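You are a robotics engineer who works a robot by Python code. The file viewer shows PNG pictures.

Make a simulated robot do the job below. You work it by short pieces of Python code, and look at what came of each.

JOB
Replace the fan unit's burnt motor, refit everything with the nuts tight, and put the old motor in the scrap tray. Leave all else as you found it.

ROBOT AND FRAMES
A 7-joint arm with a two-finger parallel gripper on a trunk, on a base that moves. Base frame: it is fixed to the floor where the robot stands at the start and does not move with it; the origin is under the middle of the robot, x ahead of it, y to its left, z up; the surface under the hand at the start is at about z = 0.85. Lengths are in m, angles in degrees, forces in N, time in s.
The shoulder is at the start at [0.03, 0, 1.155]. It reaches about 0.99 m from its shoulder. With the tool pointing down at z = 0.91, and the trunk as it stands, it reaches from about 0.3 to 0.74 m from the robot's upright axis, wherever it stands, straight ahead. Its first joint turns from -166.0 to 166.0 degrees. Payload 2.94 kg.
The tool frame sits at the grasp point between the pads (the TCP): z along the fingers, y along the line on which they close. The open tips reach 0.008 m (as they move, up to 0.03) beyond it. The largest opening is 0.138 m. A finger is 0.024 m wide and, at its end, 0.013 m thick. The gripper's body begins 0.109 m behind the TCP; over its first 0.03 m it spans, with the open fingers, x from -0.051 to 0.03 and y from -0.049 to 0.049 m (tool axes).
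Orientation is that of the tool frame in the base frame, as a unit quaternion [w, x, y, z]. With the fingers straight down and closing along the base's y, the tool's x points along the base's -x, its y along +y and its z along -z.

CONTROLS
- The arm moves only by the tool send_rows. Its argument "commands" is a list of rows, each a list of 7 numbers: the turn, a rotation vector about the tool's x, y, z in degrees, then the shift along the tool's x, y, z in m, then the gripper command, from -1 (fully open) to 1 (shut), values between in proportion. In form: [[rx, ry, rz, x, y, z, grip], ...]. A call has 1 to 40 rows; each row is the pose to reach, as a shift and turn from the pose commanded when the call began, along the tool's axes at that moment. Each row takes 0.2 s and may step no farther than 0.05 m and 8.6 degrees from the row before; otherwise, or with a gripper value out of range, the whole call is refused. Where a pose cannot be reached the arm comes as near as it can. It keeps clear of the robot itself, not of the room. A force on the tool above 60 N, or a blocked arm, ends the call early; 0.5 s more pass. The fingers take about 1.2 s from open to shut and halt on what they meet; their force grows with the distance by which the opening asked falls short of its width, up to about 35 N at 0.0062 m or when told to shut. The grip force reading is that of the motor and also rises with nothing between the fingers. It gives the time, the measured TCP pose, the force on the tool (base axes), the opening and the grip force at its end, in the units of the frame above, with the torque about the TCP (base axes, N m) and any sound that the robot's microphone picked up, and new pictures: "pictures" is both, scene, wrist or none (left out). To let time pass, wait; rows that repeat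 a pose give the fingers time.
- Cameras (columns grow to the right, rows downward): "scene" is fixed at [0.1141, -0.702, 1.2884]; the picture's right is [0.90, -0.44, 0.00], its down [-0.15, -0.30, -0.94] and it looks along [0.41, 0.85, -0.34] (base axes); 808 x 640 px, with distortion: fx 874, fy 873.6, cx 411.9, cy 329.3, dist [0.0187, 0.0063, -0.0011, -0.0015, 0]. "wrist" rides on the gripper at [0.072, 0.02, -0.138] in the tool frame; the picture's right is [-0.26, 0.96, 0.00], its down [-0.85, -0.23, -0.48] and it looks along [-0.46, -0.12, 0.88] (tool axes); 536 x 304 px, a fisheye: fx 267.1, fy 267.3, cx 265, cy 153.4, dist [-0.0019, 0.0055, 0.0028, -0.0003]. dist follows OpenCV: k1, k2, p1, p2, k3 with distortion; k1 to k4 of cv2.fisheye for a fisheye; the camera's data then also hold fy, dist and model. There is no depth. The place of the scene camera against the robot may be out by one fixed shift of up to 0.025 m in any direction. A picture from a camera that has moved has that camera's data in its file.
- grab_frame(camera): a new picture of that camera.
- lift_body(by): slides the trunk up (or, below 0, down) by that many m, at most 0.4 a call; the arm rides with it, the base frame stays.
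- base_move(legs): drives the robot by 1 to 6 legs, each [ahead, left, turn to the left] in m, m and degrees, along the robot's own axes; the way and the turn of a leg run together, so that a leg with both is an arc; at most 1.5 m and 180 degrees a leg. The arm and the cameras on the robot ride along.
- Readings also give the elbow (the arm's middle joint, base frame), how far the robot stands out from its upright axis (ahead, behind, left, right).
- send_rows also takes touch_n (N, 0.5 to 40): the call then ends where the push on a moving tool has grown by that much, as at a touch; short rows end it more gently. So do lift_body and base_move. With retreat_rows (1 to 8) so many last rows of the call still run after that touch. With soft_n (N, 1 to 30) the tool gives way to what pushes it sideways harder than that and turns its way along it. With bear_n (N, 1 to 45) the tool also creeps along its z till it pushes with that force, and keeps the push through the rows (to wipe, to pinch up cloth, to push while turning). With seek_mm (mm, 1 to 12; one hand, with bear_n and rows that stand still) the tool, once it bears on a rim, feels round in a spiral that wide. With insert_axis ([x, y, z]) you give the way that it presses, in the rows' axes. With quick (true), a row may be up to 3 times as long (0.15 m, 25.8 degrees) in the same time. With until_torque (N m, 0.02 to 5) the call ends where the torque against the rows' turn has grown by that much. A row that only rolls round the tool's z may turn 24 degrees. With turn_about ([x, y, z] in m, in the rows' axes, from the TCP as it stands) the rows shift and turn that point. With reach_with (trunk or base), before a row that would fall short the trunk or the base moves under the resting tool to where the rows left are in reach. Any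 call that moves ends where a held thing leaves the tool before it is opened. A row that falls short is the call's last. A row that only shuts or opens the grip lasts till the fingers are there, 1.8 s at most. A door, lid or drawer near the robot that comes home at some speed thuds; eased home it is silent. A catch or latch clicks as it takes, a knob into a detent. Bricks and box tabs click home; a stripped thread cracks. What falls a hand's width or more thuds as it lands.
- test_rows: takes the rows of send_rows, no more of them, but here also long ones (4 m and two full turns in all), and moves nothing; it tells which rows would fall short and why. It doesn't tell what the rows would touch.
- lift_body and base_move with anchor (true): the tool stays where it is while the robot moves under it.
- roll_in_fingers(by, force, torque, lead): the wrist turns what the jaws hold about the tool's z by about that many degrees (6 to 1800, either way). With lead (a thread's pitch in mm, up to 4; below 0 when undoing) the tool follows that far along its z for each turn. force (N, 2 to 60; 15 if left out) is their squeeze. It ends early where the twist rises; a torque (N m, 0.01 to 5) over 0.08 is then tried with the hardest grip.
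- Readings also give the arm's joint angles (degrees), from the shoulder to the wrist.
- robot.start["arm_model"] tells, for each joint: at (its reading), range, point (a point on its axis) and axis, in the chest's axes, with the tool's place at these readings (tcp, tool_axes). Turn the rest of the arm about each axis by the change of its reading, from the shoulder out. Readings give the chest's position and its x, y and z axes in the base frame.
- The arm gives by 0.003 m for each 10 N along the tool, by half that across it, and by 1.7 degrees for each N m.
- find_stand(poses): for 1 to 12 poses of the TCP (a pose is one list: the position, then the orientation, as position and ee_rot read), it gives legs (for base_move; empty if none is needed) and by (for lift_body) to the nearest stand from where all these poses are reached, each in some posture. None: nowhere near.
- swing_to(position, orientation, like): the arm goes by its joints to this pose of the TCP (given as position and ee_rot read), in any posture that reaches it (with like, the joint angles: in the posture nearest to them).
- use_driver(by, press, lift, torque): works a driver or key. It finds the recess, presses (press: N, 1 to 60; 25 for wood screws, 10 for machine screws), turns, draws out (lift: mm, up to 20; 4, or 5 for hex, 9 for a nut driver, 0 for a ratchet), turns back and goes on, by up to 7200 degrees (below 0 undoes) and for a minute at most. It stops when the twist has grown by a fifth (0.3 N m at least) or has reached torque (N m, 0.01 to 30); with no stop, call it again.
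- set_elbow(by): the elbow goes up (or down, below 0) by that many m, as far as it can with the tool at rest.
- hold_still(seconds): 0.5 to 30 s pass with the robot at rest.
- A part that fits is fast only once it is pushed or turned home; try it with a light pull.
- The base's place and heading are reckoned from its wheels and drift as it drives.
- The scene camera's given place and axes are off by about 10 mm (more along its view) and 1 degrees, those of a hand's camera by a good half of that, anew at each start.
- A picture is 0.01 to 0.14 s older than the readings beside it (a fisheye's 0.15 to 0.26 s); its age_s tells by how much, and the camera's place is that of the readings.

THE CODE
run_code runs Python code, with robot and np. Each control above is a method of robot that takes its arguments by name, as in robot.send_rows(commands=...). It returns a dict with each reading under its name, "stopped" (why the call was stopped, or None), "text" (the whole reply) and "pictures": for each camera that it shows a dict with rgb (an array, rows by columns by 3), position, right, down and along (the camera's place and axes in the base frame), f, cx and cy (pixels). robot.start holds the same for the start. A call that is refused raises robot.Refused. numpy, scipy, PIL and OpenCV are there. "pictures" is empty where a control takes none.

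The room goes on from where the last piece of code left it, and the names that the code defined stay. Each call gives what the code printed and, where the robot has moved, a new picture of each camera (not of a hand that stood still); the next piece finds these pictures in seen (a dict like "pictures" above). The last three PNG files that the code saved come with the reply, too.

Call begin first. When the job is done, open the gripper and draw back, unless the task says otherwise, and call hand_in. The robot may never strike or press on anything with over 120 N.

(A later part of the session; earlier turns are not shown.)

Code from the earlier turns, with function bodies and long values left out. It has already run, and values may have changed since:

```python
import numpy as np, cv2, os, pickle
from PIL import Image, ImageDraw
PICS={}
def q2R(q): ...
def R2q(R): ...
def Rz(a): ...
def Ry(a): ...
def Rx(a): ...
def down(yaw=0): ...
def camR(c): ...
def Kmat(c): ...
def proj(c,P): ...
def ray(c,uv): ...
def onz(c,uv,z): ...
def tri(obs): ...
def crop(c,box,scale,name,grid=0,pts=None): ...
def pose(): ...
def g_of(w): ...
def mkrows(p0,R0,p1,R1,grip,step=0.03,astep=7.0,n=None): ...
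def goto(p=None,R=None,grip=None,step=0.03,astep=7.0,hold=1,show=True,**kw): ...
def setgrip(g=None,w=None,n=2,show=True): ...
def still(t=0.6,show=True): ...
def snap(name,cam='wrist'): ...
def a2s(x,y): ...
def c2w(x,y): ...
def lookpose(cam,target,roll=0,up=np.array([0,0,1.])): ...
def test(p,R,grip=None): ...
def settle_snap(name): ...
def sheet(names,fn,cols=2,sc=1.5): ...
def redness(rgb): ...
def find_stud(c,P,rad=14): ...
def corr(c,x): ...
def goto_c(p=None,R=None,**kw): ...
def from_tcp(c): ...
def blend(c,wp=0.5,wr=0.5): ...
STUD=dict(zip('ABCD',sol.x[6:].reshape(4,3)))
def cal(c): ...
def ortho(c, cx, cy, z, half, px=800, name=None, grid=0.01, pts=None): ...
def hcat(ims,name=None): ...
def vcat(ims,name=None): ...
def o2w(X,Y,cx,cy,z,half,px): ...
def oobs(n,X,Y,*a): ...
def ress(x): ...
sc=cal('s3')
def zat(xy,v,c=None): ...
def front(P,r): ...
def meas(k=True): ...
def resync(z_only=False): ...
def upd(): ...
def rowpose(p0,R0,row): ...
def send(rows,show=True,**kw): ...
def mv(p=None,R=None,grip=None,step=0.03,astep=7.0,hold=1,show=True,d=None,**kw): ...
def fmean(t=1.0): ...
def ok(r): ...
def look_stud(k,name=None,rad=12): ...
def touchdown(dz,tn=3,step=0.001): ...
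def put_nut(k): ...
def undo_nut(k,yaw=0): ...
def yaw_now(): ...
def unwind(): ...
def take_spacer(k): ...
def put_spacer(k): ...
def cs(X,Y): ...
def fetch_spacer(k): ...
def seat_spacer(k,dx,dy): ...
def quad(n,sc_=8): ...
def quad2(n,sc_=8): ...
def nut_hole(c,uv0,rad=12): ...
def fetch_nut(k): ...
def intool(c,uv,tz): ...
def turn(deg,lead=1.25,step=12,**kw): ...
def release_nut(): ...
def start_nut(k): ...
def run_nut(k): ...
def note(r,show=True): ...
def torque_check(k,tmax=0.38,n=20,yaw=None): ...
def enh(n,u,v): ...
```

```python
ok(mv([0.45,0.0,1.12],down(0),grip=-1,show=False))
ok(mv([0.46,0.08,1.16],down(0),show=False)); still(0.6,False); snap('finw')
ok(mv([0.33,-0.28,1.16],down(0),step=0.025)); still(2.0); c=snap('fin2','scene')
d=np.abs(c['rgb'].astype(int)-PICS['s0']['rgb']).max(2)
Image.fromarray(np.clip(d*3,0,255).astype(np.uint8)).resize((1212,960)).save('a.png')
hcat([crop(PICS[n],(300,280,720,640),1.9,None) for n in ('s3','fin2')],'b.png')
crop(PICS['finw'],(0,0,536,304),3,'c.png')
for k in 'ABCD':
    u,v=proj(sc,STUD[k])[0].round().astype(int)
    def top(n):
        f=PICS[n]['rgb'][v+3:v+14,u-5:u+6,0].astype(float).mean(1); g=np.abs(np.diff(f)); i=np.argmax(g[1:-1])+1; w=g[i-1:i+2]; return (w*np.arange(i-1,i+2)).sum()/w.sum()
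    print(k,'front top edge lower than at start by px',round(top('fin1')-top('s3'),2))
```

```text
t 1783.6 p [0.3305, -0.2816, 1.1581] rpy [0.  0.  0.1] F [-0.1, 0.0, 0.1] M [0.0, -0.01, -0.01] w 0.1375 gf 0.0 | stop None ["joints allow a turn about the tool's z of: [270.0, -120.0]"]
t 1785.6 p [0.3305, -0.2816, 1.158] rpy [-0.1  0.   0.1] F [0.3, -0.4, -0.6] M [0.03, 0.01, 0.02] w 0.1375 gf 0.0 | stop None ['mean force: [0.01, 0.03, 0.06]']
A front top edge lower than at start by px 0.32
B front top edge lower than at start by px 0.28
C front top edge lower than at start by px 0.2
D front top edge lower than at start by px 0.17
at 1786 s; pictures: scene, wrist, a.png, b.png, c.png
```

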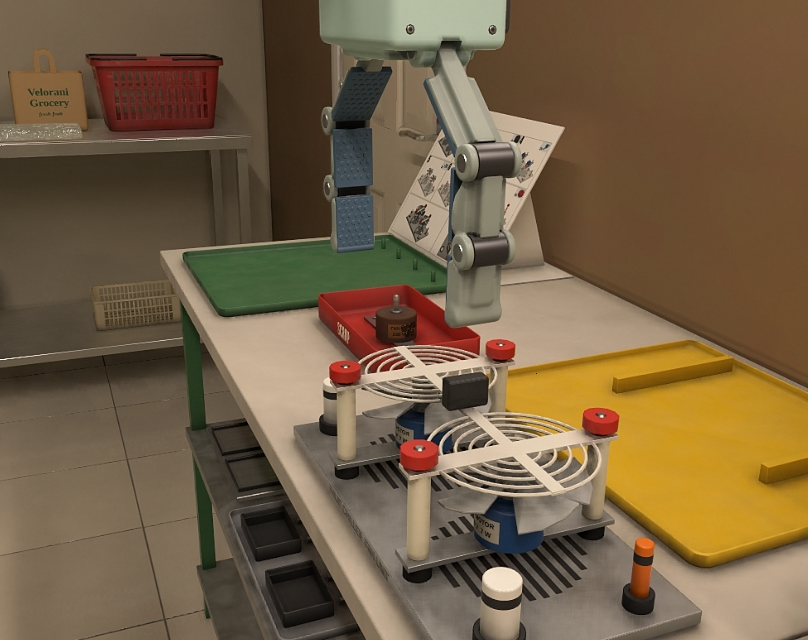

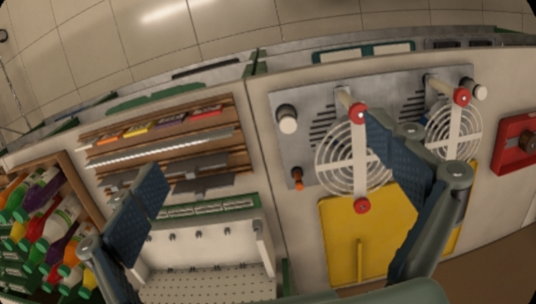

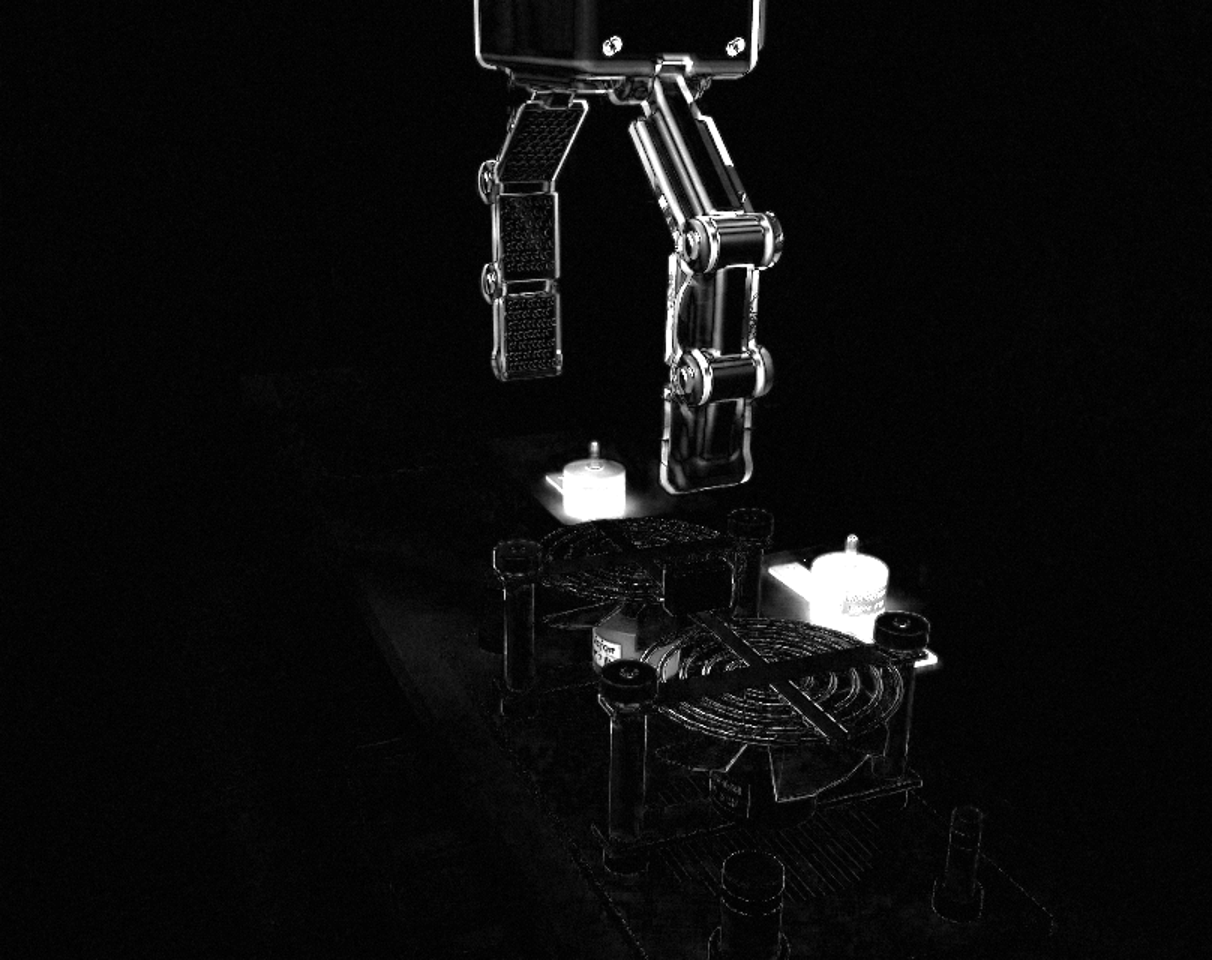

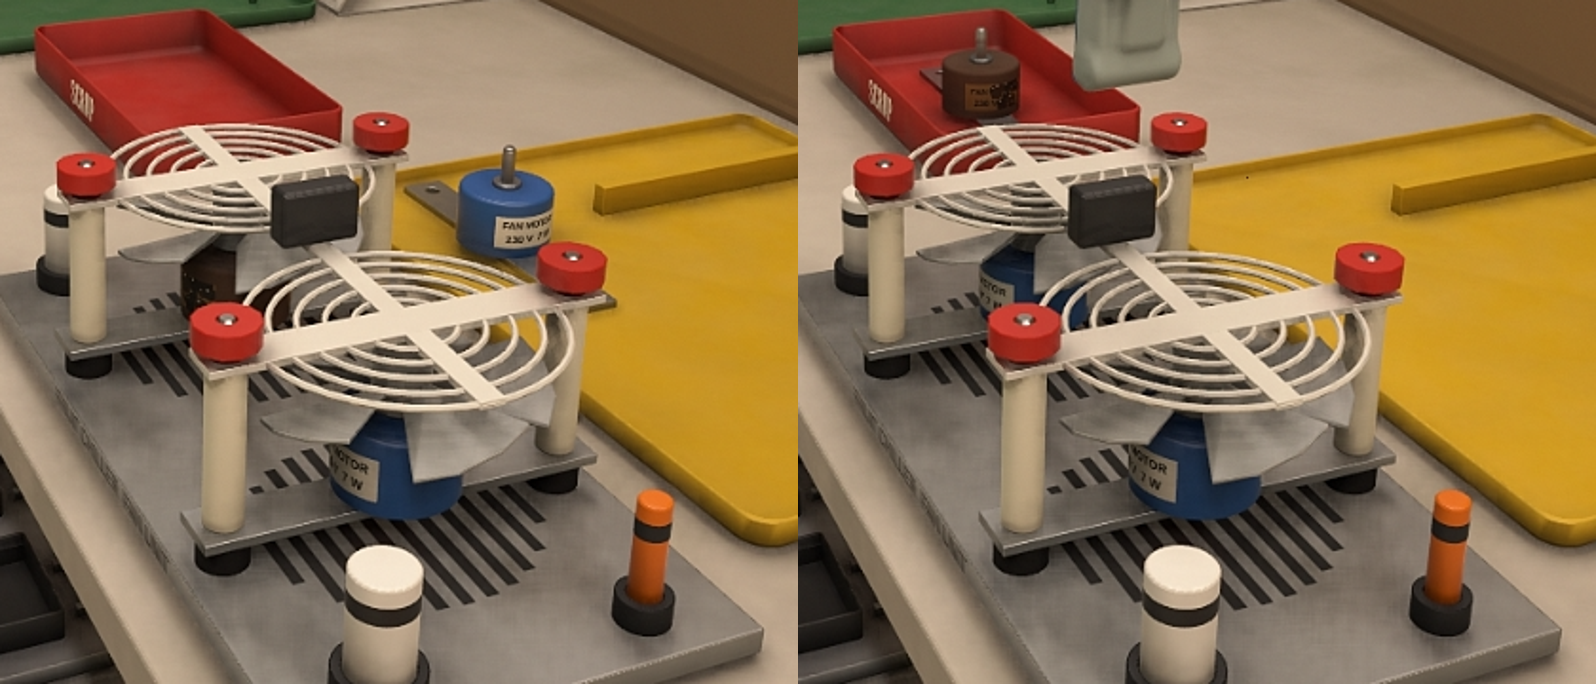

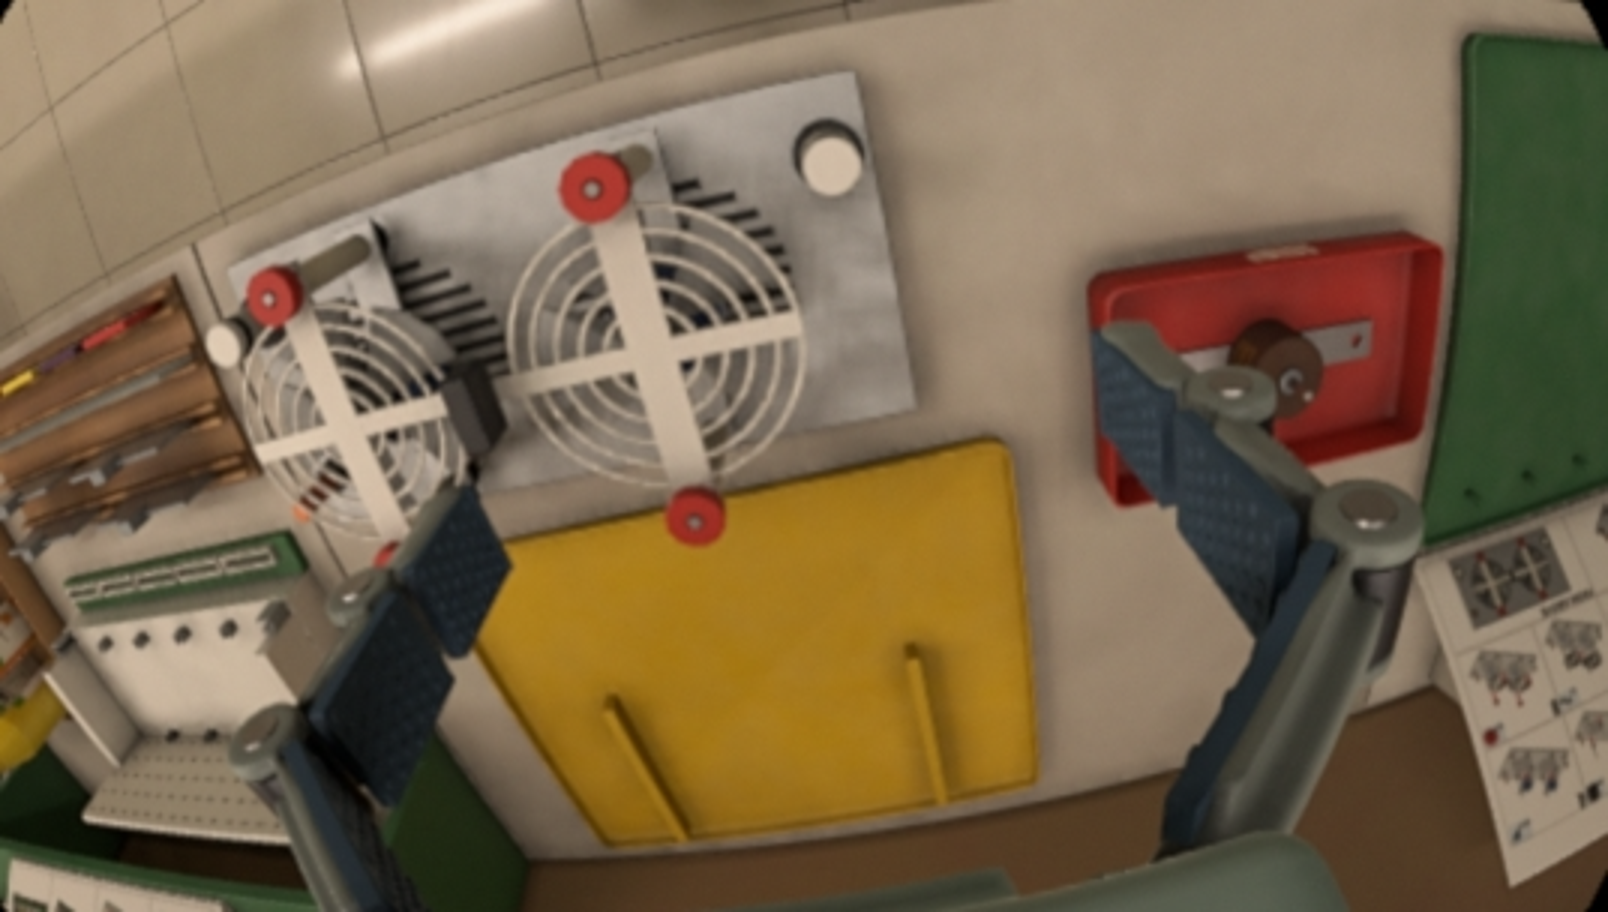

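Request:
hand_in()

```text
Handed in.
```

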